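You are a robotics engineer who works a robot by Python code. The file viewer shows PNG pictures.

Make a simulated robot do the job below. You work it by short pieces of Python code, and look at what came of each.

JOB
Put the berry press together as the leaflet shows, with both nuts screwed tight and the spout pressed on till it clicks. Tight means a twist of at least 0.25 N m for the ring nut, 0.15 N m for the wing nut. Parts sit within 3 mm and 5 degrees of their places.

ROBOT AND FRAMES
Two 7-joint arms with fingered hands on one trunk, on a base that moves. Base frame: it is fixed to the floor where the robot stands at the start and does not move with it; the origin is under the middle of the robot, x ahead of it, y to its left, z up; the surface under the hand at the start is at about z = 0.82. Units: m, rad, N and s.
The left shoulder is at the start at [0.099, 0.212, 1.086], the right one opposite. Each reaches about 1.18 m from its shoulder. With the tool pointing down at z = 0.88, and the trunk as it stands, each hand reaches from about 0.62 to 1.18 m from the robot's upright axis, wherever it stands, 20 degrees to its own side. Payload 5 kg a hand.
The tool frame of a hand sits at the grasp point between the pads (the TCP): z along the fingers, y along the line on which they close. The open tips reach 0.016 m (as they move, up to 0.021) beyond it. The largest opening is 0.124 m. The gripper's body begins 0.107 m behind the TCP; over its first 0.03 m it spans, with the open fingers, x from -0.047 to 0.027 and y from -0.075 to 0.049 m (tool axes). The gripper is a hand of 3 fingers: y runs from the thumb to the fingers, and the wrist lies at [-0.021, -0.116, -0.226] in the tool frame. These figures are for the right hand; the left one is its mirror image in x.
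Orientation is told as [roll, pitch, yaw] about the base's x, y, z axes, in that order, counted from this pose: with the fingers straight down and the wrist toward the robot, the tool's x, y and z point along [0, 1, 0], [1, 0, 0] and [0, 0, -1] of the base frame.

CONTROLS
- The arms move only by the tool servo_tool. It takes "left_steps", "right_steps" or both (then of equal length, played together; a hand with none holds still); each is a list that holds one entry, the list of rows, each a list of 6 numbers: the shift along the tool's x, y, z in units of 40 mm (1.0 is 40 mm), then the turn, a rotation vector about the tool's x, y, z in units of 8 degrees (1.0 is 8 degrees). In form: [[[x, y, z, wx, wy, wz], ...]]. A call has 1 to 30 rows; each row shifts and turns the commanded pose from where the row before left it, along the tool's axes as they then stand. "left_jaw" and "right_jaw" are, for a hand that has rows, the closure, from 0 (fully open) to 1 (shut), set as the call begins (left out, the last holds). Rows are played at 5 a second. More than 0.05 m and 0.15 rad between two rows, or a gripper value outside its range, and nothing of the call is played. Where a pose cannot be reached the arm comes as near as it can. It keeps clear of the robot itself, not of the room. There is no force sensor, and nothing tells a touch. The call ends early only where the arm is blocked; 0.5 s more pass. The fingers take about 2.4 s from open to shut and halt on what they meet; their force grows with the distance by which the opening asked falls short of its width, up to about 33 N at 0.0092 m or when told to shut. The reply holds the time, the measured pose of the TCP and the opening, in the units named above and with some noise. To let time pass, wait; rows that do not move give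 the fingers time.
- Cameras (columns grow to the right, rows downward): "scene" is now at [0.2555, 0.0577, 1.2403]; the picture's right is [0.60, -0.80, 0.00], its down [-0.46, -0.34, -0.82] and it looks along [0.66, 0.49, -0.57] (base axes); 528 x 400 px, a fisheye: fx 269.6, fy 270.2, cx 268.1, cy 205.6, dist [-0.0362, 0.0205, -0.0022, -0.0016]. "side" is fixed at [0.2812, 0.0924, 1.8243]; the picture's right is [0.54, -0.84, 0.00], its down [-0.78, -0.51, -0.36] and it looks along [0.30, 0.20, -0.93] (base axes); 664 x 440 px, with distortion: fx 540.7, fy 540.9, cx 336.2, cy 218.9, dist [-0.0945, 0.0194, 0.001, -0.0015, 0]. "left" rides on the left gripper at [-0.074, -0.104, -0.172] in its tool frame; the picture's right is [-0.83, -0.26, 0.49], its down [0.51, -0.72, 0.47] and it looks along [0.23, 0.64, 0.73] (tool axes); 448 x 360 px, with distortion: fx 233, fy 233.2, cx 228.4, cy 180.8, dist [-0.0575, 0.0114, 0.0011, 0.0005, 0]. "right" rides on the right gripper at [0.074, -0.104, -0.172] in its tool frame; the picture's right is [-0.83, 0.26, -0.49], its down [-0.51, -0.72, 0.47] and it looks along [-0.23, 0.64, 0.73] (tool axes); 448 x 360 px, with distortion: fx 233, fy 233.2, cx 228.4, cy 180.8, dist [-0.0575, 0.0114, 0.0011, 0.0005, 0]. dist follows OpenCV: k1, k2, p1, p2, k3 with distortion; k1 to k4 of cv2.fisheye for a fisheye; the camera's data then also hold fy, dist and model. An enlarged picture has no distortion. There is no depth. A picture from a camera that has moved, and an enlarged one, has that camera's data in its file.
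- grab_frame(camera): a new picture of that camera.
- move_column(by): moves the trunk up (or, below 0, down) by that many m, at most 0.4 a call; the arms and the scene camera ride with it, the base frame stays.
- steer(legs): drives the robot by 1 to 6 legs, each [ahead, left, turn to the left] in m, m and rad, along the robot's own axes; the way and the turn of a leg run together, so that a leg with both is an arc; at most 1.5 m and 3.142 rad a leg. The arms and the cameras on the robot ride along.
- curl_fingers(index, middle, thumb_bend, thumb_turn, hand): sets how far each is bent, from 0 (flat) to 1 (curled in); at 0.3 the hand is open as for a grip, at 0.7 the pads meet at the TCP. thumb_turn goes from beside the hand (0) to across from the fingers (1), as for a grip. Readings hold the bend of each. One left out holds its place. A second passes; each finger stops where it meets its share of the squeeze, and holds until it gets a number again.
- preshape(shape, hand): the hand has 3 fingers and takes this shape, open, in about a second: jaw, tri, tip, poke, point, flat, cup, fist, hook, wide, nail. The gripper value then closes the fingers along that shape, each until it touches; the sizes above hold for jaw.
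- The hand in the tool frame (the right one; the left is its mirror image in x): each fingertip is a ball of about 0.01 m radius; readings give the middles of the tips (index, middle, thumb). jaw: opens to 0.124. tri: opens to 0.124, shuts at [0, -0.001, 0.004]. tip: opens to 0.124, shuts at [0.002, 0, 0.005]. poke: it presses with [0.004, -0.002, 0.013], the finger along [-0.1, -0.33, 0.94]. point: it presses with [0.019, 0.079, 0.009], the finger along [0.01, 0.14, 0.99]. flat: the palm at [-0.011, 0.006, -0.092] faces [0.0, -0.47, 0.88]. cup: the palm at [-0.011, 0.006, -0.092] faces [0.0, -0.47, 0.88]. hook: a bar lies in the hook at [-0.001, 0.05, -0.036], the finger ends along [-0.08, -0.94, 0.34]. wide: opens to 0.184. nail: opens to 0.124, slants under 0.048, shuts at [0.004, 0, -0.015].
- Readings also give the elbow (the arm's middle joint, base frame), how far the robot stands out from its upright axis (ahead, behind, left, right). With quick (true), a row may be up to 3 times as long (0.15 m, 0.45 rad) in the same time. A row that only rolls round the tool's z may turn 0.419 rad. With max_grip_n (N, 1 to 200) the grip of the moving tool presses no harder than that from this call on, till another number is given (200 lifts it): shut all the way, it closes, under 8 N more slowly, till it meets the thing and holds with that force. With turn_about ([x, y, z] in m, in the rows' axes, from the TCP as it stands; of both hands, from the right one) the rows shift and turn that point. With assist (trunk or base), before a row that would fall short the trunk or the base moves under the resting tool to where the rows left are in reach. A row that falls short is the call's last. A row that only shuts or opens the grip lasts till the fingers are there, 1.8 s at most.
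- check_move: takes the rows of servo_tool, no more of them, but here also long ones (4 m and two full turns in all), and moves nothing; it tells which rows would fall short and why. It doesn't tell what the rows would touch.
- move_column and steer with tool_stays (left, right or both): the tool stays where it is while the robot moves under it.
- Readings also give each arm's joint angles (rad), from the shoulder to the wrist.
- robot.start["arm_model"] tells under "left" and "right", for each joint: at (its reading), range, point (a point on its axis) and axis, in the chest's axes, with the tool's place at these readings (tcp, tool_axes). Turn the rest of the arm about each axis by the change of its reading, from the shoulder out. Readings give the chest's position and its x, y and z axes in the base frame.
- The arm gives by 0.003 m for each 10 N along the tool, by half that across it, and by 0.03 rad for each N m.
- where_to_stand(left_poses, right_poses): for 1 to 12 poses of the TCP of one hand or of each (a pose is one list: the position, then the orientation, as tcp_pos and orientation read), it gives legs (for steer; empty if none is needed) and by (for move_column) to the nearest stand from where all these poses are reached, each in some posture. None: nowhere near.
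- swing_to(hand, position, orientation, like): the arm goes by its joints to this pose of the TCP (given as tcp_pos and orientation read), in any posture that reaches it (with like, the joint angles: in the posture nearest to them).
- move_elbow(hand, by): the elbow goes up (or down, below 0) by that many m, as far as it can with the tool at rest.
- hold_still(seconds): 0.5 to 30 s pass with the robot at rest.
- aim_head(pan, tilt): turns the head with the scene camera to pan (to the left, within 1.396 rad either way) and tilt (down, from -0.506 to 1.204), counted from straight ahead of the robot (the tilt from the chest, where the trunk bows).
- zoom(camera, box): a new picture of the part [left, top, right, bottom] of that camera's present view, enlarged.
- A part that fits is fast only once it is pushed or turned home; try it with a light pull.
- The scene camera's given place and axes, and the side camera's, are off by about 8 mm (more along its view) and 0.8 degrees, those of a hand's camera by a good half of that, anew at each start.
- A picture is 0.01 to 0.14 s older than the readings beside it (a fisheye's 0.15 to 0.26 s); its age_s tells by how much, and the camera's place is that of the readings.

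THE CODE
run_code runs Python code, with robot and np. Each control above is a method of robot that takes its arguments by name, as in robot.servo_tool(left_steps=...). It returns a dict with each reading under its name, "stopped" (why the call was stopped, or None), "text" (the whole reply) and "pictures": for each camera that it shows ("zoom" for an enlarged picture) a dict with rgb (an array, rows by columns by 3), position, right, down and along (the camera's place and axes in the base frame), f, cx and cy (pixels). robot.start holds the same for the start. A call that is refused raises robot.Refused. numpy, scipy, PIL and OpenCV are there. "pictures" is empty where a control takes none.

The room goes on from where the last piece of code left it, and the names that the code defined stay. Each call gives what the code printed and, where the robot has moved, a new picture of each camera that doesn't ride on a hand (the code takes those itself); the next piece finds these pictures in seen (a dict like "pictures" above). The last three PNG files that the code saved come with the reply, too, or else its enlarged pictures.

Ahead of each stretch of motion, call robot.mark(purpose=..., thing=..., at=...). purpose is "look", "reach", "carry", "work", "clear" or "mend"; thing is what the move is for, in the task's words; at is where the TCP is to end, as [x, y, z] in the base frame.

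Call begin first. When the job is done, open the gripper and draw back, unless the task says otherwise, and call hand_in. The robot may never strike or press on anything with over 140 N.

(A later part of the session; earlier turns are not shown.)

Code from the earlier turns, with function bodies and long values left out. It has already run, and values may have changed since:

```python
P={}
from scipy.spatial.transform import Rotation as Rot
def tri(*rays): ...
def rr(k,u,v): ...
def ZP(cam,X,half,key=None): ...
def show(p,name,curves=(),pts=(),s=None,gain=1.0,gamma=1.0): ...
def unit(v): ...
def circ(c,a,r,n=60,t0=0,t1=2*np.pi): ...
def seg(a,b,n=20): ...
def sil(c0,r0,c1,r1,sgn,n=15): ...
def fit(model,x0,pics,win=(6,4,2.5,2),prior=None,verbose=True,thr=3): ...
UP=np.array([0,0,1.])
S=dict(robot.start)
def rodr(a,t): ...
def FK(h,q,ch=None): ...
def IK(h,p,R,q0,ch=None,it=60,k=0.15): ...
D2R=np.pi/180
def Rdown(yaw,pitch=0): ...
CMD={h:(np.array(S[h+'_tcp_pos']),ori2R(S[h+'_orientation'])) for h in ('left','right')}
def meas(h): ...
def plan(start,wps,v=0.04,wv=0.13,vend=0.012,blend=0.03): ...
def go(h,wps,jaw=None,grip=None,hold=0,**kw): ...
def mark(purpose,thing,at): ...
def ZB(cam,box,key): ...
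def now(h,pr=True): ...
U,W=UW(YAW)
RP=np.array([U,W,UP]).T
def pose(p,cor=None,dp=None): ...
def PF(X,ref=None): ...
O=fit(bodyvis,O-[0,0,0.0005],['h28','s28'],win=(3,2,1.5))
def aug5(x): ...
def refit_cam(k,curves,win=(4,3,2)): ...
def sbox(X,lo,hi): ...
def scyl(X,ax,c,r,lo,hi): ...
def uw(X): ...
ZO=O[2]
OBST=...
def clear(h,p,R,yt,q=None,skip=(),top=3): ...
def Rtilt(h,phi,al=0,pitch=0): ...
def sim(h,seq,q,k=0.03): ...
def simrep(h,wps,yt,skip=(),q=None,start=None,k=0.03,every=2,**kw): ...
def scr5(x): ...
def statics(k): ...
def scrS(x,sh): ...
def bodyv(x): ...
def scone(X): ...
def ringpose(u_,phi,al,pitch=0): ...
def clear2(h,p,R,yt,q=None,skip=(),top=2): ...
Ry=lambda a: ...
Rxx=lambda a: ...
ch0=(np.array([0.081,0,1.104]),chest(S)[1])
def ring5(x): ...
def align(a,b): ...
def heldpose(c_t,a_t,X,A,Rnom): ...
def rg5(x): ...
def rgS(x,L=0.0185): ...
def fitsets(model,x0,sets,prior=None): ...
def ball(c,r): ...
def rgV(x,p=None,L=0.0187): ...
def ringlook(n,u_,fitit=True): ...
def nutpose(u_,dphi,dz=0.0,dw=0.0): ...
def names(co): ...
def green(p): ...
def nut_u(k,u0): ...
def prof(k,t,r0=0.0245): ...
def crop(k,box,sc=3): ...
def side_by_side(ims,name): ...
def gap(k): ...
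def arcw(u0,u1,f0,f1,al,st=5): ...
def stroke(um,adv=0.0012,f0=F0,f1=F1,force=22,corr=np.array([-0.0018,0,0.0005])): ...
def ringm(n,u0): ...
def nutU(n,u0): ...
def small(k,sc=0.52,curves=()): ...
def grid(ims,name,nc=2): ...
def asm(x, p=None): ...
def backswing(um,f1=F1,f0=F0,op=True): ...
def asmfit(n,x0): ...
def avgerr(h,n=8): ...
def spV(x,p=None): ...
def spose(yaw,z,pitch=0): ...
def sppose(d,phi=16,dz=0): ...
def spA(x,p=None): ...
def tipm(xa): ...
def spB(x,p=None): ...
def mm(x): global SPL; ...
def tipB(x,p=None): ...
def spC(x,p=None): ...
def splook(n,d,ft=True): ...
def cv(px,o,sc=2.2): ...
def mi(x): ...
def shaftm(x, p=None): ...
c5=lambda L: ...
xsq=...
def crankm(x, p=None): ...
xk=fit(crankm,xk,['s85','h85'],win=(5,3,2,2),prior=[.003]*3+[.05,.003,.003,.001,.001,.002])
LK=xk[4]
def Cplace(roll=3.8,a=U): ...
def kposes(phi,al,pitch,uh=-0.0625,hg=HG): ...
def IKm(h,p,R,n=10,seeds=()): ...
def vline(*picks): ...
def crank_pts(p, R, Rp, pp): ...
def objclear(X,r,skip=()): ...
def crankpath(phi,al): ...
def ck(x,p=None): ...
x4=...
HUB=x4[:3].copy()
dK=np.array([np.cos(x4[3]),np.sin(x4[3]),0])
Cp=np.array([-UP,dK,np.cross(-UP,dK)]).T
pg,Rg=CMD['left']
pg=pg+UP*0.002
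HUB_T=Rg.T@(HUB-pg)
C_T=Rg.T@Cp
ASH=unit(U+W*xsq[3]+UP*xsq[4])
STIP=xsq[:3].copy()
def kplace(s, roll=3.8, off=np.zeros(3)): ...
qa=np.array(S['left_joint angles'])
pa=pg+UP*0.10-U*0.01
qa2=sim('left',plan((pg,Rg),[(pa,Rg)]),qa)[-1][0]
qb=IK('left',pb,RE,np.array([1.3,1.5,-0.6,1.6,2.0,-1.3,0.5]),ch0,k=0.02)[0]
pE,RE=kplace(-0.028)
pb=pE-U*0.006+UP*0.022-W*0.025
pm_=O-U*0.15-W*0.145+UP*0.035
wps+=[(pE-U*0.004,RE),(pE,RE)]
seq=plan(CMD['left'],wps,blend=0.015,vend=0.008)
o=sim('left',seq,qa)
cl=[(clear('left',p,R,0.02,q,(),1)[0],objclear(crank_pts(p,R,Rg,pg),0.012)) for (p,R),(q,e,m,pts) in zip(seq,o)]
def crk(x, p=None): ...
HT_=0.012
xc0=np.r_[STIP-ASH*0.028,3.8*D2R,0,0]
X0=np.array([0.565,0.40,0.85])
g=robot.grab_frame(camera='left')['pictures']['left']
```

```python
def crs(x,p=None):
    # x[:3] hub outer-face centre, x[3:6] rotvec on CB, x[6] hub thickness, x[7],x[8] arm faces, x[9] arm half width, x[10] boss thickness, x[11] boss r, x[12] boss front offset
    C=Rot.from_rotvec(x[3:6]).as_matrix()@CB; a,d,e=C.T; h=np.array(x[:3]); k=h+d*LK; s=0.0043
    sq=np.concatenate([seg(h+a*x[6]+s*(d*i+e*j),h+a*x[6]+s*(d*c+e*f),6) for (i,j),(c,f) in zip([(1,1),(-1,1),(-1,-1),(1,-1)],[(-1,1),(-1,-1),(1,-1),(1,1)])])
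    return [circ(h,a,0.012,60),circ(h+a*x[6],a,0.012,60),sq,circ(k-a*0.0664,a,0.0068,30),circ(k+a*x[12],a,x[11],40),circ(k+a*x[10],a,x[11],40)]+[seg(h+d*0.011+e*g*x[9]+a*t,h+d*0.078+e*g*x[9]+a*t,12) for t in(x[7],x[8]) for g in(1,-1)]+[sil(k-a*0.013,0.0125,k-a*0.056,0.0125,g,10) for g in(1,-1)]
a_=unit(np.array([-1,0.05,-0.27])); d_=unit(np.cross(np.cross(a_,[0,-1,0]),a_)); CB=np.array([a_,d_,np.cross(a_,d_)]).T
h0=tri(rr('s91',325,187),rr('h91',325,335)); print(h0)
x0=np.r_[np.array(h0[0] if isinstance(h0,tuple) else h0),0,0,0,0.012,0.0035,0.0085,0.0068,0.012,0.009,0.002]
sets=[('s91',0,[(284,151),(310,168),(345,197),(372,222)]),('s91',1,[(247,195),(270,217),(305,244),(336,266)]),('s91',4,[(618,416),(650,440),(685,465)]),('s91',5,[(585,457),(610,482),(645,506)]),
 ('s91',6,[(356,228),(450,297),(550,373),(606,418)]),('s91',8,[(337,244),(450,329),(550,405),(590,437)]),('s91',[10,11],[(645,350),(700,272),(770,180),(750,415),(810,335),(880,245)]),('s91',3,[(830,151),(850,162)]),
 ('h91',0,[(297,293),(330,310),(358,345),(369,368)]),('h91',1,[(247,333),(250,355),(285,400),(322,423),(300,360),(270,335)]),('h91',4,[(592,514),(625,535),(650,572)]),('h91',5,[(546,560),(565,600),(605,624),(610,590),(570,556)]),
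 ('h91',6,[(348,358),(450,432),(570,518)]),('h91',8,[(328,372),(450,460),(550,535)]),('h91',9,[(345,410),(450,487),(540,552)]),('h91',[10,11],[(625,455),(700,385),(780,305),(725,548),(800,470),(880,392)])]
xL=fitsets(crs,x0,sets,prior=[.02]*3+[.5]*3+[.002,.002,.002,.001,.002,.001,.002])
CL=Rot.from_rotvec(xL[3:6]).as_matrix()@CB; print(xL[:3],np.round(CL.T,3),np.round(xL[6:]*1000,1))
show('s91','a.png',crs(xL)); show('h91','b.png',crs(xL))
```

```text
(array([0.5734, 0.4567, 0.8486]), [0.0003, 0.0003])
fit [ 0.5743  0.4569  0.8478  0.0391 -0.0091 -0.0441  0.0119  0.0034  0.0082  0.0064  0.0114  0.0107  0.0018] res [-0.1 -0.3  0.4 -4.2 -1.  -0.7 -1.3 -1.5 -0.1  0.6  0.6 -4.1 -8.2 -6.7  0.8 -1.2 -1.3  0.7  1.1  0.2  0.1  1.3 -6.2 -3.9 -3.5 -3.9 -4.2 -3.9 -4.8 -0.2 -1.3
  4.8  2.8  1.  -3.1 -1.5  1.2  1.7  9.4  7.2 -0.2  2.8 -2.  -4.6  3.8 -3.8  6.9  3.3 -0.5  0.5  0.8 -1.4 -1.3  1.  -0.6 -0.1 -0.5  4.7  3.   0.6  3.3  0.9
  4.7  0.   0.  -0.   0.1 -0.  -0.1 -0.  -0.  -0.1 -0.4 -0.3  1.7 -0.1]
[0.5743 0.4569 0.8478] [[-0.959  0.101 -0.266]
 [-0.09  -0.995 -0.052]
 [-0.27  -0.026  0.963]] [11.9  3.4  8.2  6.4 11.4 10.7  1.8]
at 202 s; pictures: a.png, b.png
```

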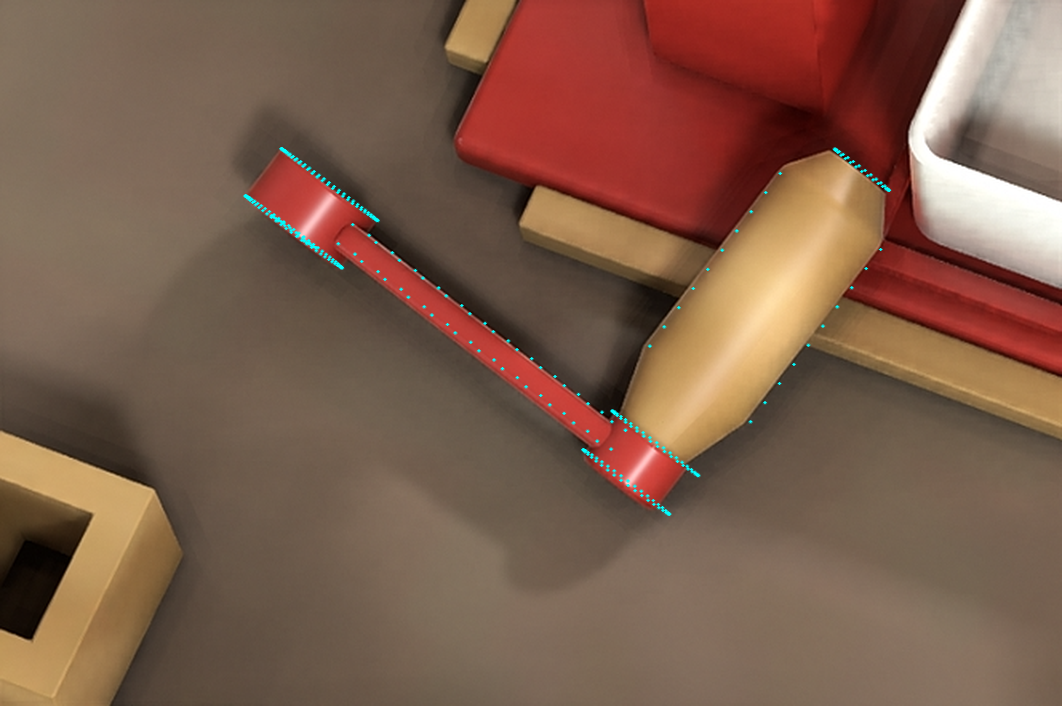

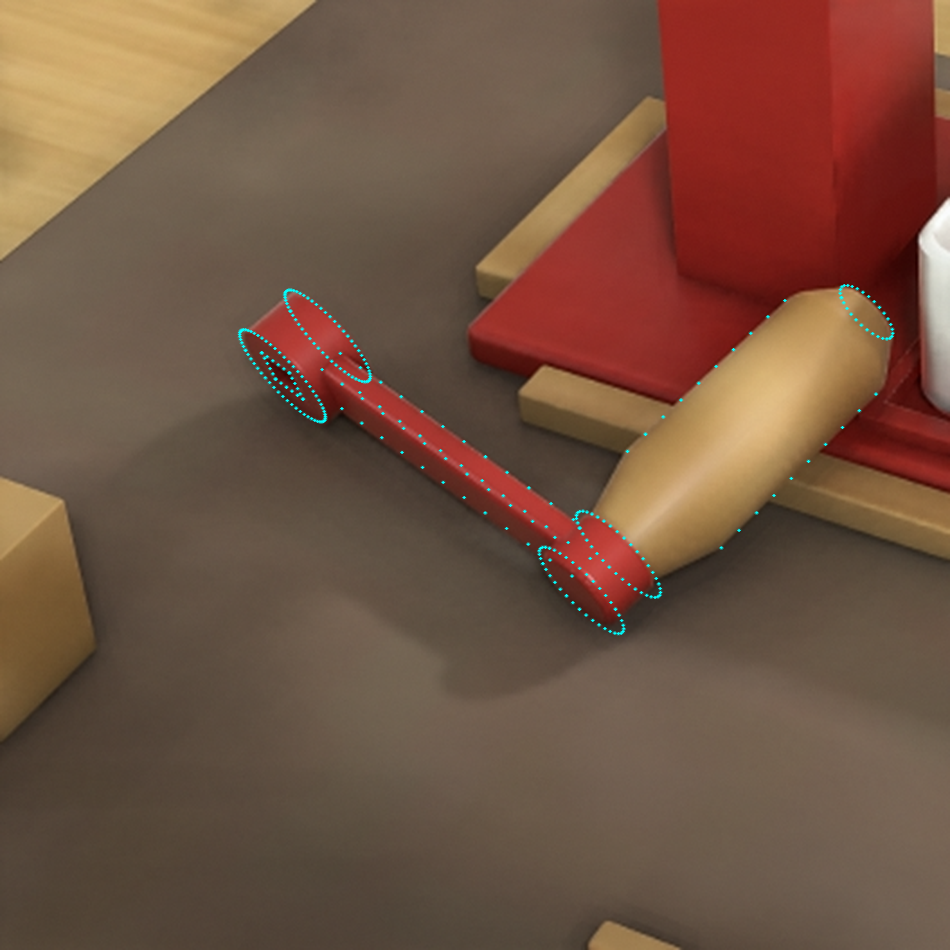

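```python
def crsV(x,p):
    global LK
    LK=x[13]; c=crs(x); o=pose(p)[0]
    return [c[i] for i in ((0,1,4,5,6,8,10,11) if p['cam']=='side' else (1,2,5,6,9,10,11))]
xL2=fit(crsV,np.r_[xL[:11],0.0095,xL[12],0.085],['s91','h91'],win=(4,3,2),prior=[.003]*3+[.05]*3+[.001]*8); LK=xL2[13]
CL=Rot.from_rotvec(xL2[3:6]).as_matrix()@CB; print(xL2[:3],np.round(CL.T,3),np.round(xL2[6:]*1000,1))
show('s91','a.png',crs(xL2)); show('h91','b.png',crs(xL2))
HUBL=xL2[:3].copy(); AM=(xL2[7]+xL2[8])/2
def armgrip(C,h,sgn,g,tilt=0,zc=0.0045):
    a,d,e=C.T; R=np.array([np.cross(sgn*a,-e),sgn*a,-e]).T; R=rodr(d,tilt*D2R)@R
    return h+a*AM+d*g-R[:,2]*zc,R
qL=np.array(S['left_joint angles'])
for h,sgn,g in (('left',1,0.052),('left',-1,0.05),('right',-1,0.045)):
    print('=====',h,sgn)
    p,R=armgrip(CL,HUBL,sgn,g)
    for q,m,pts in IKm(h,p,R,8,[S[h+'_joint angles']])[:3]: print('pick m%.2f'%m,np.round(q,2),np.round(pts[3],2),clear(h,p,R,0.02,q,('mat','table'),2))
    for th in (94,60,45):
        p,R=armgrip(Cplace(th),O-U*0.0625,sgn,g)
        for q,m,pts in IKm(h,p,R,8,[S[h+'_joint angles']])[:3]: print(th,'m%.2f'%m,np.round(q,2),np.round(pts[3],2),clear(h,p,R,0.011,q,(),2))
```

```text
fit [ 0.5737  0.4546  0.8488  0.0579  0.0129 -0.0433  0.0123  0.0029  0.0092  0.0049  0.0117  0.008   0.0014  0.0829] med res 0.28 n 395
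[0.5737 0.4546 0.8488] [[-0.964  0.105 -0.243]
 [-0.09  -0.993 -0.069]
 [-0.249 -0.045  0.967]] [12.3  2.9  9.2  4.9 11.7  8.   1.4 82.9]
===== left 1
pick m0.44 [-0.09  2.12  0.5   2.05  2.01 -1.5  -2.52] [0.3  0.61 1.27] [(3, 'base', 'thumb3'), (10, 'block', 'idx0')]
pick m0.06 [ 2.11  1.25 -1.47  2.05  1.78 -1.94 -2.37] [0.28 0.65 1.08] [(3, 'base', 'thumb3'), (10, 'block', 'idx0')]
94 m0.49 [-0.22  1.9   0.87  1.56  2.37 -1.26 -1.26] [0.25 0.66 1.19] [(5, 'neck', 'idx0'), (9, 'barrel', 'idx2')]
94 m0.49 [ 1.95  1.27 -1.02  1.56 -1.11  1.52  2.07] [0.27 0.66 1.07] [(5, 'neck', 'idx0'), (9, 'barrel', 'idx2')]
94 m0.39 [ 1.73  1.2  -0.7   1.56  1.94 -1.62 -1.03] [0.28 0.65 1.03] [(5, 'neck', 'idx0'), (9, 'barrel', 'idx2')]
60 m0.28 [-0.61  2.12  1.08  1.15  2.57 -1.73 -1.11] [0.36 0.6  1.17] [(9, 'barrel', 'idx2'), (16, 'post', 'idx2')]
60 m0.27 [-0.32  2.29  0.45  1.15 -0.21  1.63  1.79] [0.38 0.56 1.26] [(9, 'barrel', 'idx2'), (16, 'post', 'idx2')]
60 m0.17 [ 2.21  1.06 -1.51  1.15 -0.8   1.84  2.17] [0.36 0.61 1.1 ] [(9, 'barrel', 'idx2'), (16, 'post', 'idx2')]
45 m0.15 [-0.5   2.35  0.52  0.99 -0.14  1.85  1.89] [0.42 0.54 1.21] [(9, 'barrel', 'idx2'), (10, 'post', 'idx2')]
45 m0.08 [-0.75  2.2   1.15  0.99  2.66 -1.93 -1.01] [0.4  0.58 1.14] [(9, 'barrel', 'idx2'), (10, 'post', 'idx2')]
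45 m0.02 [ 2.21  0.97 -1.63  0.99 -0.66  1.99  2.24] [0.4  0.59 1.09] [(9, 'barrel', 'idx2'), (10, 'post', 'idx2')]
===== left -1
pick m0.04 [ 0.8   0.26  0.57  2.47 -2.54  1.87  2.91] [0.21 0.35 0.65] [(1, 'base', 'mid2'), (11, 'post', 'mid0')]
pick m0.04 [ 0.34  2.5  -0.47  2.47  2.71  0.6  -0.51] [0.23 0.51 1.44] [(1, 'base', 'mid2'), (11, 'post', 'mid0')]
pick m0.04 [ 0.17  1.1   0.54  2.47  0.83 -1.16  0.52] [0.04 0.65 0.9 ] [(1, 'base', 'mid2'), (11, 'post', 'mid0')]
94 m0.26 [-0.01  2.31  0.51  1.85  1.6  -1.64  2.45] [0.32 0.55 1.34] [(14, 'neck', 'thumb1'), (15, 'barrel', 'thumb3')]
94 m0.12 [ 1.65 -0.28  0.58  1.85 -1.46 -1.84  0.51] [0.51 0.1  0.88] [(-26, 'mat', 'fore0.44'), (-18, 'table', 'fore0.44')]
94 m0.00 [ 2.69  1.07 -1.97  1.85 -1.81  2.01 -0.73] [0.33 0.62 1.2 ] [(14, 'neck', 'thumb1'), (15, 'barrel', 'thumb3')]
60 m0.10 [ 1.82 -0.31  0.82  1.46 -1.92 -1.86  0.34] [0.54 0.09 0.94] [(-7, 'spoutf', 'fore0.23'), (9, 'screen', 'fore0.23')]
60 m0.08 [-0.25  2.49  0.5   1.46  1.91 -1.88  1.96] [0.42 0.49 1.32] [(15, 'barrel', 'thumb3'), (19, 'boss', 'mid2')]
45 m0.08 [ 1.83 -0.27  0.88  1.31 -2.08 -1.93  0.26] [0.54 0.11 0.94] [(-30, 'spoutf', 'fore0.23'), (-16, 'screen', 'fore0.23')]
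45 m0.07 [ 1.92 -0.33  1.06  1.31  0.93  1.82 -2.82] [0.55 0.08 0.98] [(-9, 'spoutf', 'fore0.23'), (-8, 'leaflet', 'cam0')]
45 m0.06 [ 2.49 -0.35  2.04  1.31  0.23  1.5  -2.33] [0.54 0.08 1.21] [(-8, 'leaflet', 'cam0'), (15, 'barrel', 'thumb3')]
===== right -1
pick m0.06 [ 2.29 -0.34 -1.74  1.66  0.84 -1.78  2.11] [ 0.54 -0.02  1.13] [(1, 'base', 'idx2'), (14, 'block', 'thumb2')]
94 m0.12 [ 2.26 -0.28 -1.38  0.95  1.79 -1.16 -0.58] [ 0.55 -0.04  1.13] [(9, 'neck', 'thumb1'), (10, 'barrel', 'thumb3')]
94 m0.08 [ 2.13 -0.32 -1.15  0.95 -1.61  1.3   2.57] [ 0.54 -0.03  1.08] [(9, 'neck', 'thumb1'), (10, 'barrel', 'thumb3')]
at 202 s; pictures: a.png, b.png
```

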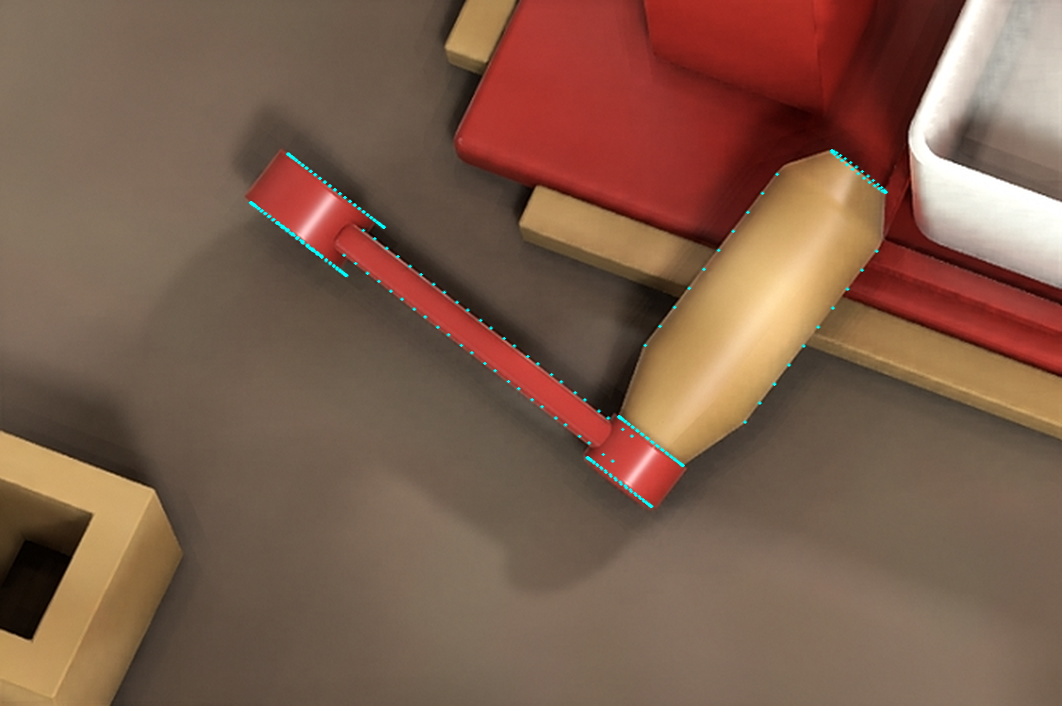

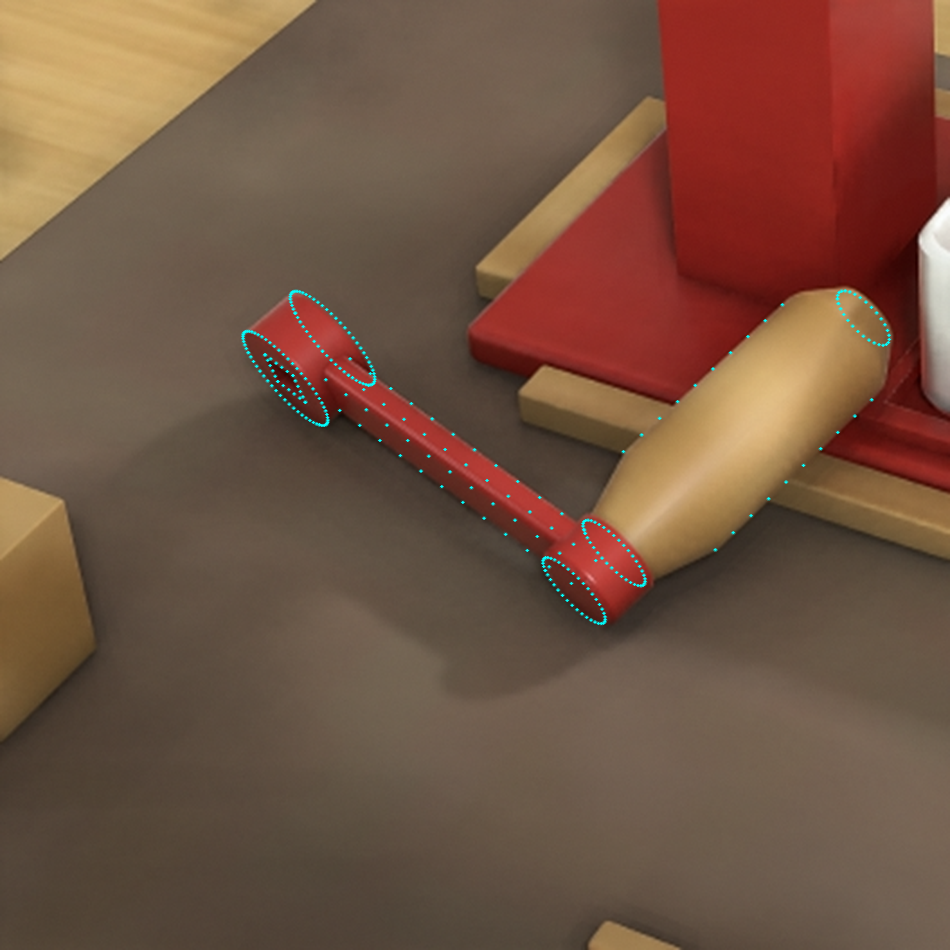

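```python
pm,Rm=meas('left'); pn,Rn=now('left'); pm=(pm+pn)/2
Tl=[pm+Rm@np.array(t) for t in S['left_fingertips']]
ZP('side',pm,0.03,'s92'); ZP('left',pm,0.03,'l92')
ZB('scene',[190,160,228,198],'h92')
grid_=[seg(pm+Rm@np.array([x,-0.03,z]),pm+Rm@np.array([x,0.03,z]),13) for x,z in((0,0.01),(0,0.015),(0,0.02))]
show('s92','a.png',grid_,Tl); show('h92','b.png',grid_,Tl)
print('cleat top corner',tri(rr('s91',537,186),rr('h91',545,366)),tri(rr('s91',520,228),rr('h91',518,392)),'bottom',tri(rr('s91',522,240),rr('h91',520,420)))
print('block',tri(rr('s91',153,488),rr('h91',65,500)))
```

```text
now left [0.6518 0.551  0.8873] err mm [ 0.4 -1.8  0.4] rot deg [ 0.04  0.08 -0.28]
cleat top corner (array([0.5998, 0.4239, 0.8391]), [0.0006, 0.0006]) (array([0.5897, 0.4212, 0.8404]), [0.0004, 0.0004]) bottom (array([0.5901, 0.4219, 0.8326]), [0.0004, 0.0004])
block (array([0.4985, 0.4406, 0.8671]), [0.0006, 0.0006])
at 202 s; pictures: a.png, b.png
```

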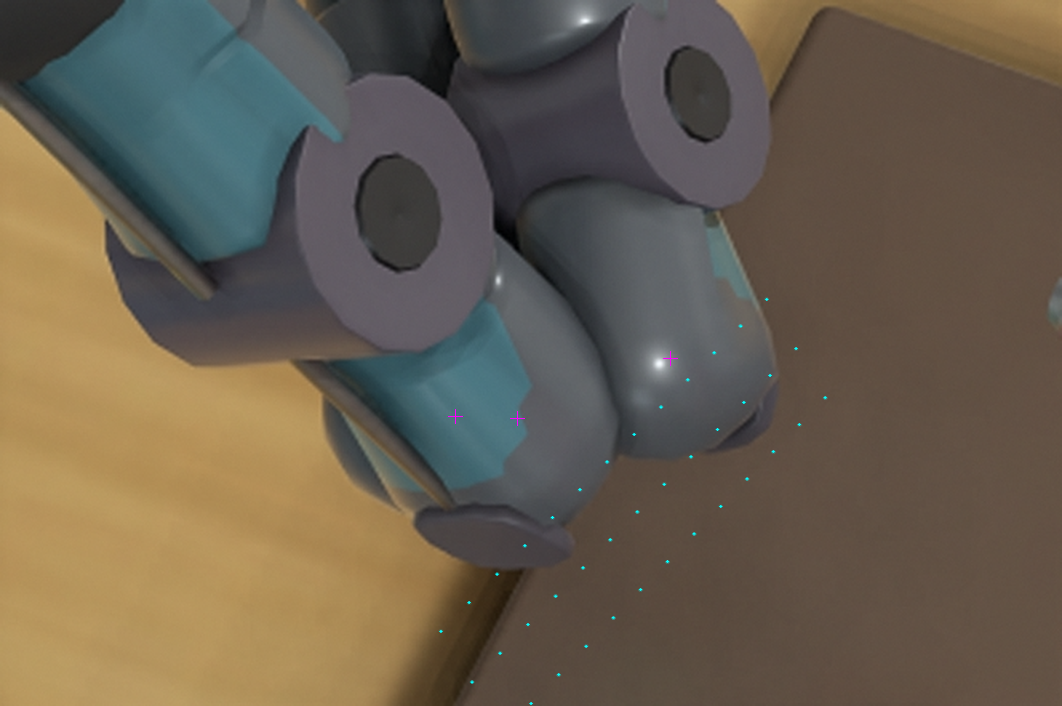

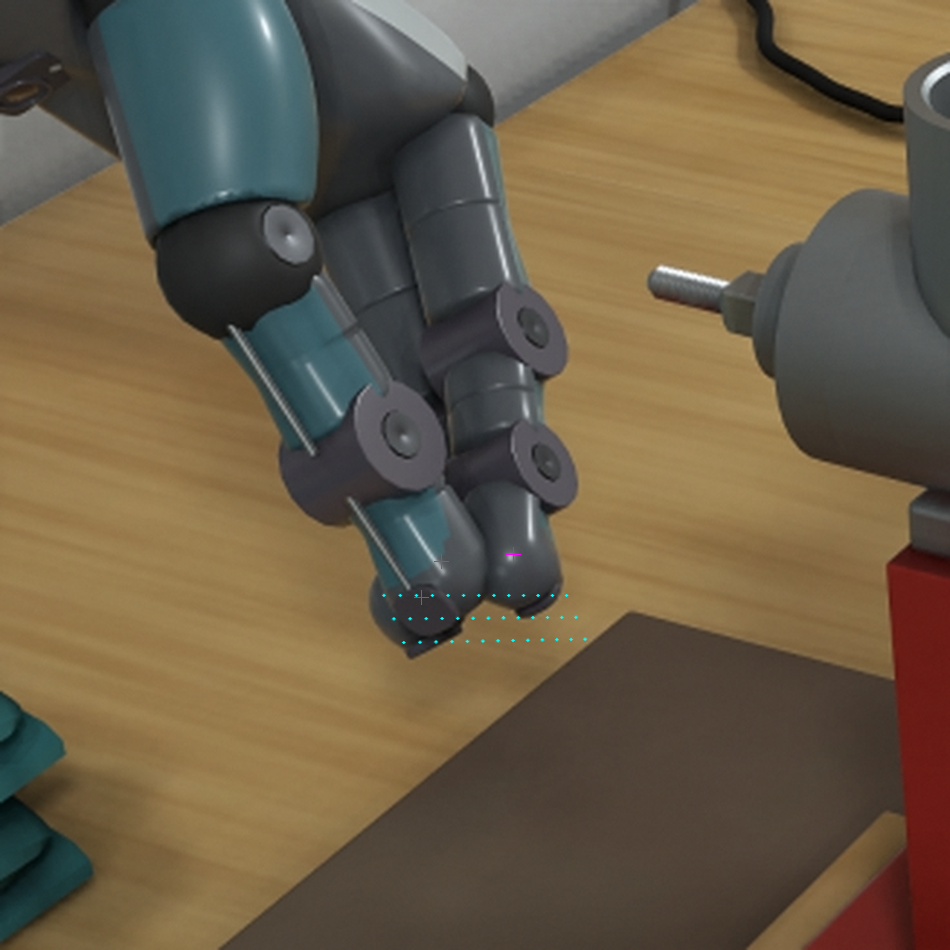

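```python
LK=0.085; HUBL=xL2[:3]-CL[:,1]*0.0012; AM=0.006
aH=unit(CL[:,0]*[1,1,0]); yawC=np.arctan2(aH[1],aH[0]); print(yawC/D2R)
G0=HUBL+CL[:,0]*AM+CL[:,1]*0.0535; print(G0)
RC=Rdown(yawC); RC=rodr(CL[:,1],0*D2R)@RC
pC=np.r_[G0[:2],0.8485]+aH*0.0012
qL=np.array(S['left_joint angles']); p0,R0_=CMD['left']
qT=IK('left',pC+UP*0.06,RC,np.array([0.1,2.0,0.4,2.0,2.1,-1.5,-2.5]),ch0,k=0.03)[0]; print(np.round(qT,2))
pa=p0+UP*0.03-U*0.005; pb=pC+UP*0.075; pm_=O-U*0.15-W*0.13+UP*0.0
wps=[]
for t in np.linspace(0,1,9):
    Rm=FK('left',qL+(qT-qL)*t,ch0)[1]; Rm=R0_ if t==0 else RC if t==1 else Rm
    wps.append(((1-t)**2*pa+2*t*(1-t)*pm_+t*t*pb,Rm))
wps+=[(pC+UP*0.05,RC),(pC+UP*0.022,RC)]
OBST['crankknob']=lambda X,A=(HUBL+CL[:,1]*LK-np.r_[O[:2],0])@RP,B=(HUBL+CL[:,1]*LK-CL[:,0]*0.06-np.r_[O[:2],0])@RP:np.linalg.norm(X-(A+np.clip((X-A)@(B-A)/((B-A)@(B-A)),0.2,1)[:,None]*(B-A)),axis=1)-0.0125
q=simrep('left',wps+[(pC,RC)],0.0175,every=2,blend=0.015); print(np.round(q,2)); print(clear('left',pC,RC,0.0175,q,(),6))
```

```text
173.80659864623777
[0.5632 0.4033 0.8437]
[-0.13  2.2   0.57  1.88  2.25 -1.76 -2.65]
0 [-151.    17.9  -58.8] e0.000 m0.66 elb [0.16 0.68 1.14] [(34, 'mill', 'wrist0'), (46, 'mat', 'mid1')]
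2 [-151.     0.7  -45. ] e0.000 m0.66 elb [0.16 0.68 1.16] [(31, 'mill', 'wrist0'), (51, 'cloth', 'mid2')]
4 [-149.4  -17.6  -39.1] e0.000 m0.67 elb [0.17 0.68 1.17] [(35, 'mill', 'wrist0'), (49, 'cloth', 'mid2')]
6 [-145.7  -33.4  -34.6] e0.000 m0.67 elb [0.17 0.68 1.18] [(29, 'shaft', 'idx0'), (42, 'mill', 'wrist0')]
8 [-141.4  -48.2  -30.5] e0.000 m0.62 elb [0.18 0.67 1.19] [(8, 'shaft', 'idx0'), (36, 'boss', 'idx0')]
10 [-135.5  -60.8  -27.6] e0.000 m0.57 elb [0.19 0.67 1.2 ] [(-3, 'shaft', 'mid0'), (23, 'boss', 'idx0')]
12 [-128.5  -72.   -25.4] e0.000 m0.53 elb [0.19 0.67 1.2 ] [(8, 'boss', 'mid0'), (8, 'shaft', 'mid0')]
14 [-120.4  -81.5  -24.2] e0.000 m0.48 elb [0.2  0.66 1.21] [(17, 'barrel', 'mid0'), (27, 'boss', 'mid0')]
16 [-110.8  -89.   -24. ] e0.000 m0.44 elb [0.21 0.66 1.22] [(36, 'neck', 'palm0'), (41, 'barrel', 'mid0')]
18 [-100.4  -95.4  -24.3] e0.000 m0.40 elb [0.22 0.66 1.23] [(50, 'neck', 'palm0'), (63, 'barrel', 'palm0')]
20 [-88.2 -99.3 -26. ] e0.000 m0.36 elb [0.23 0.65 1.24] [(59, 'neck', 'palm0'), (62, 'block', 'idx2')]
22 [ -75.5 -102.5  -28.1] e0.000 m0.31 elb [0.25 0.64 1.24] [(54, 'barrel', 'thumb1'), (57, 'boss', 'thumb2')]
24 [ -60.7 -102.8  -31.7] e0.000 m0.27 elb [0.26 0.63 1.25] [(38, 'barrel', 'thumb1'), (45, 'boss', 'thumb2')]
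26 [ -45.5 -102.5  -35.6] e0.000 m0.23 elb [0.28 0.63 1.25] [(27, 'barrel', 'thumb1'), (38, 'neck', 'thumb0')]
28 [-28.5 -99.6 -40.8] e0.000 m0.19 elb [0.3  0.61 1.26] [(20, 'barrel', 'thumb1'), (24, 'neck', 'thumb0')]
30 [-17.5 -97.7 -75.8] e0.000 m0.21 elb [0.32 0.6  1.25] [(11, 'neck', 'wrist0'), (14, 'barrel', 'thumb0')]
32 [ -17.5  -97.7 -119.2] e0.000 m0.28 elb [0.33 0.6  1.24] [(-21, 'neck', 'wrist0'), (0, 'barrel', 'wrist0')]
[-0.3   2.14  0.68  1.89  2.15 -1.73 -2.61]
[(-21, 'neck', 'wrist0'), (0, 'barrel', 'wrist0'), (2, 'base', 'thumb3'), (3, 'mat', 'thumb3'), (7, 'crankknob', 'thumb3'), (7, 'screen', 'wrist0')]
at 202 s; pictures: none, as the robot has not moved
```

```python
dH=np.cross(UP,aH)   # horizontal, hub->knob
print(dH,CL[:,1])
def tiltpose(tau,z,off=0.0,dx=0.0):
    R=rodr(dH,tau*D2R)@RC; c=np.r_[G0[:2],z]+aH*(off+dx); return c-R[:,2]*0.0045,R
for tau in (8,10,12,14):
    p,R=tiltpose(tau,0.848,0.0); q=IK('left',p,R,qT,ch0,k=0.03)[0]
    nail=[p+R@np.array(v) for v in((0.016,0.021,0.017),(0,-0.024,0.0175))]
    print(tau,np.round(R[:,2],2),clear('left',p,R,0.0175,q,('mat','table'),4),np.round(nail,4).tolist())
for dx in (0.035,0.045):
    p,R=tiltpose(0,0.845,0,dx); q,e,m,_=IK('left',p,R,qT,ch0,k=0.03); print(dx,round(m,2),clear('left',p,R,0.0175,q,('mat','table','crankknob'),4))
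```

```text
[-0.1079 -0.9942  0.    ] [-0.0903 -0.9935 -0.0694]
8 [ 0.14 -0.02 -0.99] [(0, 'neck', 'wrist0'), (5, 'base', 'thumb3'), (7, 'crankknob', 'thumb3'), (17, 'block', 'idx1')] [[0.5425, 0.3895, 0.8327], [0.5886, 0.4005, 0.8385]]
10 [ 0.17 -0.02 -0.98] [(6, 'base', 'thumb3'), (6, 'neck', 'wrist0'), (7, 'crankknob', 'thumb3'), (15, 'block', 'idx1')] [[0.543, 0.3894, 0.832], [0.5889, 0.4005, 0.8394]]
12 [ 0.21 -0.02 -0.98] [(6, 'base', 'thumb3'), (8, 'crankknob', 'thumb3'), (11, 'neck', 'wrist0'), (13, 'block', 'idx0')] [[0.5436, 0.3893, 0.8314], [0.5892, 0.4005, 0.8403]]
14 [ 0.24 -0.03 -0.97] [(7, 'base', 'thumb3'), (8, 'crankknob', 'thumb3'), (11, 'block', 'idx0'), (17, 'neck', 'wrist0')] [[0.5442, 0.3893, 0.8308], [0.5894, 0.4005, 0.8412]]
0.035 0.32 [(-6, 'neck', 'wrist0'), (-2, 'block', 'idx1'), (20, 'barrel', 'wrist0'), (26, 'screen', 'wrist0')]
0.045 0.32 [(-8, 'block', 'idx1'), (0, 'neck', 'wrist0'), (26, 'barrel', 'wrist0'), (32, 'screen', 'wrist0')]
at 202 s; pictures: none, as the robot has not moved
```

```python
ZP('side',np.array([0.52,0.37,0.84]),0.11,'s93'); 
def onz(k,u_,v_,z):
    o,d=rr(k,u_,v_)[:2]; return o+d*(z-o[2])/d[2]
show('s93','a.png',crs(xL2))
```

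```text
at 202 s; pictures: a.png
```

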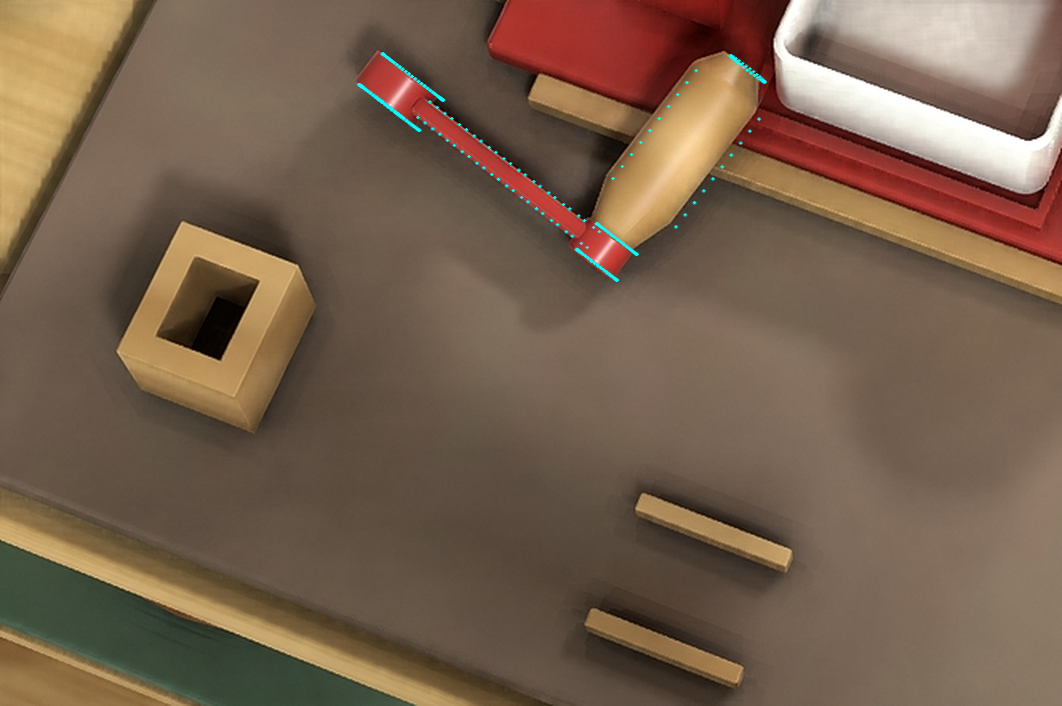

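```python
B=np.array([PF(onz('s93',u_,v_,0.867)) for u_,v_ in((183,223),(299,264),(236,397),(118,351))])/1000; print(B)
ST=np.array([PF(onz('s93',u_,v_,0.84)) for u_,v_ in((641,492),(792,549),(590,608),(743,680))])/1000; print(ST)
OBST['block']=lambda X,lo=[B[:,0].min(),B[:,1].min(),0.8],hi=[B[:,0].max(),B[:,1].max(),0.867]:sbox(X,lo,hi)
OBST['rests']=lambda X,lo=[ST[:,0].min(),ST[:,1].min(),0.8],hi=[ST[:,0].max(),ST[:,1].max(),0.842]:sbox(X,lo,hi)
OBST['cleat']=lambda X:sbox(X,[-0.031,-0.0675,0.8],[0.2,-0.05,0.8405])
print(PF([0.5897,0.4212,0.84]))
def gpose(x,y,z,tau,dyaw):
    R=rodr(UP,dyaw*D2R)@rodr(dH,tau*D2R)@RC; return np.array([x,y,z])-R[:,2]*0.0045,R
pS,RS=gpose(G0[0]+0.0015,G0[1],0.848,12.5,0)
def crankS(p,R):
    a,d,e=CL.T; L=np.array([HUBL+a*0.006,HUBL+d*LK+a*0.006,HUBL+d*LK-a*0.015,HUBL+d*LK-a*0.035,HUBL+d*LK-a*0.056]); return p+(L-pS)@RS@R.T
dr=[gpose(0.545,0.385,0.8485,12.5,0),gpose(0.520,0.368,0.8485,10,10),gpose(0.503,0.358,0.848,0,26)]
seq=plan((pS,RS),dr,blend=0.006,v=0.015); o=sim('left',seq,IK('left',pS,RS,qT,ch0,k=0.03)[0])
for (p,R),(q,e,m,pts) in zip(seq,o):
    X=crankS(p,R); print(np.round(p,3),'m%.2f'%m,clear('left',p,R,0.012,q,('mat','table','crankknob','base'),2),objclear(X,0.0125,('mat','table','crankknob','base')),np.round(X[[0,4],2],3))
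```

```text
[[-0.1049 -0.1543 -0.1007]
 [-0.0659 -0.1533 -0.1007]
 [-0.0651 -0.1993 -0.1007]
 [-0.1049 -0.1993 -0.1007]]
[[ 0.0554 -0.1745 -0.1277]
 [ 0.1054 -0.174  -0.1277]
 [ 0.0555 -0.214  -0.1277]
 [ 0.1073 -0.2173 -0.1277]]
[ -29.7  -67.2 -127.7]
[0.554 0.394 0.853] m0.45 [(18, 'cleat', 'thumb3'), (19, 'block', 'idx1')] (3, 'cleat') [0.848 0.857]
[0.544 0.385 0.853] m0.44 [(26, 'block', 'idx1'), (28, 'cleat', 'thumb3')] (4, 'cleat') [0.848 0.857]
[0.533 0.377 0.853] m0.42 [(35, 'block', 'idx1'), (35, 'rests', 'mid2')] (7, 'cleat') [0.848 0.856]
[0.522 0.37  0.853] m0.41 [(25, 'rests', 'mid2'), (40, 'neck', 'wrist0')] (12, 'cleat') [0.848 0.855]
[0.514 0.365 0.853] m0.43 [(19, 'rests', 'mid2'), (32, 'neck', 'wrist0')] (11, 'block') [0.848 0.851]
[0.509 0.361 0.853] m0.46 [(15, 'rests', 'mid2'), (20, 'neck', 'wrist0')] (6, 'rests') [0.848 0.847]
[0.503 0.358 0.852] m0.48 [(9, 'neck', 'wrist0'), (12, 'rests', 'mid2')] (2, 'rests') [0.848 0.844]
at 202 s; pictures: none, as the robot has not moved
```

```python
dr=[gpose(0.545,0.387,0.8485,12.5,0),gpose(0.520,0.371,0.8485,10,13),gpose(0.502,0.364,0.848,0,33)]
seq=plan((pS,RS),dr,blend=0.006,v=0.015); o=sim('left',seq,IK('left',pS,RS,qT,ch0,k=0.03)[0])
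for (p,R),(q,e,m,pts) in list(zip(seq,o))[-4:]:
    X=crankS(p,R); print(np.round(p,3),'m%.2f'%m,clear('left',p,R,0.012,q,('mat','table','crankknob','base'),2),objclear(X,0.0125,('mat','table','crankknob','base')),np.round(X[[0,4],2],3))
qL=np.array(S['left_joint angles']); p0,R0_=CMD['left']
pb=pS-RS[:,2]*0.06; qT=IK('left',pb,RS,np.array([0.1,2.0,0.4,2.0,2.1,-1.5,-2.5]),ch0,k=0.03)[0]
pa=p0+UP*0.02-U*0.008-W*0.03; pm_=O-U*0.18-W*0.17-UP*0.01
wps=[]
for t in np.linspace(0,1,9):
    Rm=FK('left',qL+(qT-qL)*t,ch0)[1]; Rm=R0_ if t==0 else RS if t==1 else Rm
    wps.append(((1-t)**2*pa+2*t*(1-t)*pm_+t*t*pb,Rm))
wps+=[(pS-RS[:,2]*0.04,RS),(pS-RS[:,2]*0.02,RS)]
q=simrep('left',wps,0.018,every=2,blend=0.012)
```

```text
[0.519 0.371 0.853] m0.42 [(24, 'rests', 'mid2'), (36, 'neck', 'wrist0')] (7, 'block') [0.848 0.854]
[0.513 0.368 0.853] m0.44 [(21, 'rests', 'mid2'), (25, 'neck', 'wrist0')] (7, 'block') [0.848 0.851]
[0.507 0.366 0.853] m0.47 [(15, 'neck', 'wrist0'), (18, 'rests', 'mid2')] (10, 'block') [0.848 0.847]
[0.502 0.364 0.852] m0.49 [(7, 'neck', 'wrist0'), (16, 'rests', 'mid2')] (9, 'rests') [0.848 0.844]
0 [-152.1    0.5  -69. ] e0.000 m0.78 elb [0.14 0.69 1.1 ] [(36, 'cloth', 'mid2'), (36, 'mat', 'mid1')]
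2 [-156.8  -27.7  -55.8] e0.000 m0.66 elb [0.13 0.69 1.07] [(24, 'cloth', 'mid2'), (52, 'mat', 'mid1')]
4 [-158.5  -46.7  -50. ] e0.000 m0.60 elb [0.13 0.69 1.08] [(28, 'cloth', 'mid2'), (60, 'mat', 'mid2')]
6 [-157.4  -62.6  -45.5] e0.000 m0.57 elb [0.13 0.69 1.1 ] [(35, 'cloth', 'mid2'), (43, 'shaft', 'idx0')]
8 [-155.8  -78.   -41.3] e0.000 m0.53 elb [0.14 0.69 1.11] [(33, 'shaft', 'idx0'), (42, 'cloth', 'mid2')]
10 [-151.5  -90.1  -38.5] e0.000 m0.50 elb [0.14 0.69 1.12] [(24, 'shaft', 'mid0'), (47, 'boss', 'mid0')]
12 [-146.4 -101.3  -36.2] e0.000 m0.48 elb [0.14 0.69 1.14] [(34, 'shaft', 'mid0'), (41, 'boss', 'mid0')]
14 [-138.9 -109.7  -35.1] e0.000 m0.46 elb [0.15 0.69 1.15] [(48, 'barrel', 'mid0'), (54, 'boss', 'mid0')]
16 [-130.3 -116.7  -34.6] e0.000 m0.44 elb [0.15 0.68 1.17] [(53, 'block', 'idx2'), (65, 'cloth', 'thumb3')]
18 [-119.8 -121.4  -35.1] e0.000 m0.43 elb [0.16 0.68 1.18] [(49, 'block', 'idx2'), (70, 'cloth', 'thumb3')]
20 [-107.6 -124.2  -36.5] e0.000 m0.41 elb [0.17 0.67 1.2 ] [(46, 'block', 'idx2'), (77, 'cloth', 'thumb3')]
22 [ -93.9 -125.2  -38.7] e0.000 m0.40 elb [0.18 0.67 1.21] [(43, 'block', 'idx2'), (77, 'mat', 'mid2')]
24 [ -78.2 -123.7  -41.9] e0.000 m0.40 elb [0.2  0.66 1.23] [(40, 'block', 'idx2'), (74, 'mat', 'mid2')]
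26 [ -61.4 -121.   -45.8] e0.000 m0.38 elb [0.21 0.65 1.24] [(38, 'block', 'idx2'), (60, 'barrel', 'thumb2')]
28 [ -42.1 -115.3  -50.9] e0.000 m0.37 elb [0.24 0.64 1.26] [(38, 'block', 'idx2'), (47, 'barrel', 'thumb1')]
30 [ -23.  -109.1  -56.6] e0.000 m0.36 elb [0.26 0.63 1.27] [(39, 'barrel', 'thumb1'), (43, 'block', 'idx2')]
32 [ -18.4 -100.2  -95.8] e0.000 m0.42 elb [0.28 0.62 1.26] [(16, 'crankknob', 'thumb3'), (23, 'base', 'thumb3')]
at 202 s; pictures: none, as the robot has not moved
```

```python
mark('mend','crank',wps[-1][0])
go('left',wps,jaw=0.865,hold=3,blend=0.012,vend=0.008)
def tipsW(h):
    pm,Rm=meas(h); pn,Rn=now(h,False); pm=(pm+pn)/2; return [pm+Rm@np.array(t) for t in S[h+'_fingertips']]
T=tipsW('left'); print([np.round((t-G0)@CL*1000,1) for t in T],S['left_fingertips'])
ZP('side',G0,0.06,'s94'); ZP('scene',G0,0.07,'h94'); ZP('left',G0,0.05,'l94')
show('s94','a.png',crs(xL2),T); show('h94','b.png',crs(xL2),T); show('l94','c.png',crs(xL2),T,gamma=0.7)
```

```text
left t 209.9 tcp [0.5597 0.4049 0.8733] err mm [0.3 1.  1.4] rot deg [ 0.11 -0.   -0.  ] w 0.0165 q [-0.073, 2.059, 0.578, 2.026, 2.066, -1.609, -2.573] elbow [0.2772, 0.6249, 1.2505] chest [0.0826, 0.0003, 1.0955] [-0.0034, -0.0049, 0.0] stopped None
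[array([ 15. , -11. ,  23.4]), array([14. , 12.8, 25.7]), array([-21.7,  -2.6,  25.5])] [[-0.0085, 0.0181, 0.0059], [0.0154, 0.0171, 0.0052], [0.0, -0.0186, 0.0034]]
at 210 s; pictures: scene, side, a.png, b.png, c.png
```

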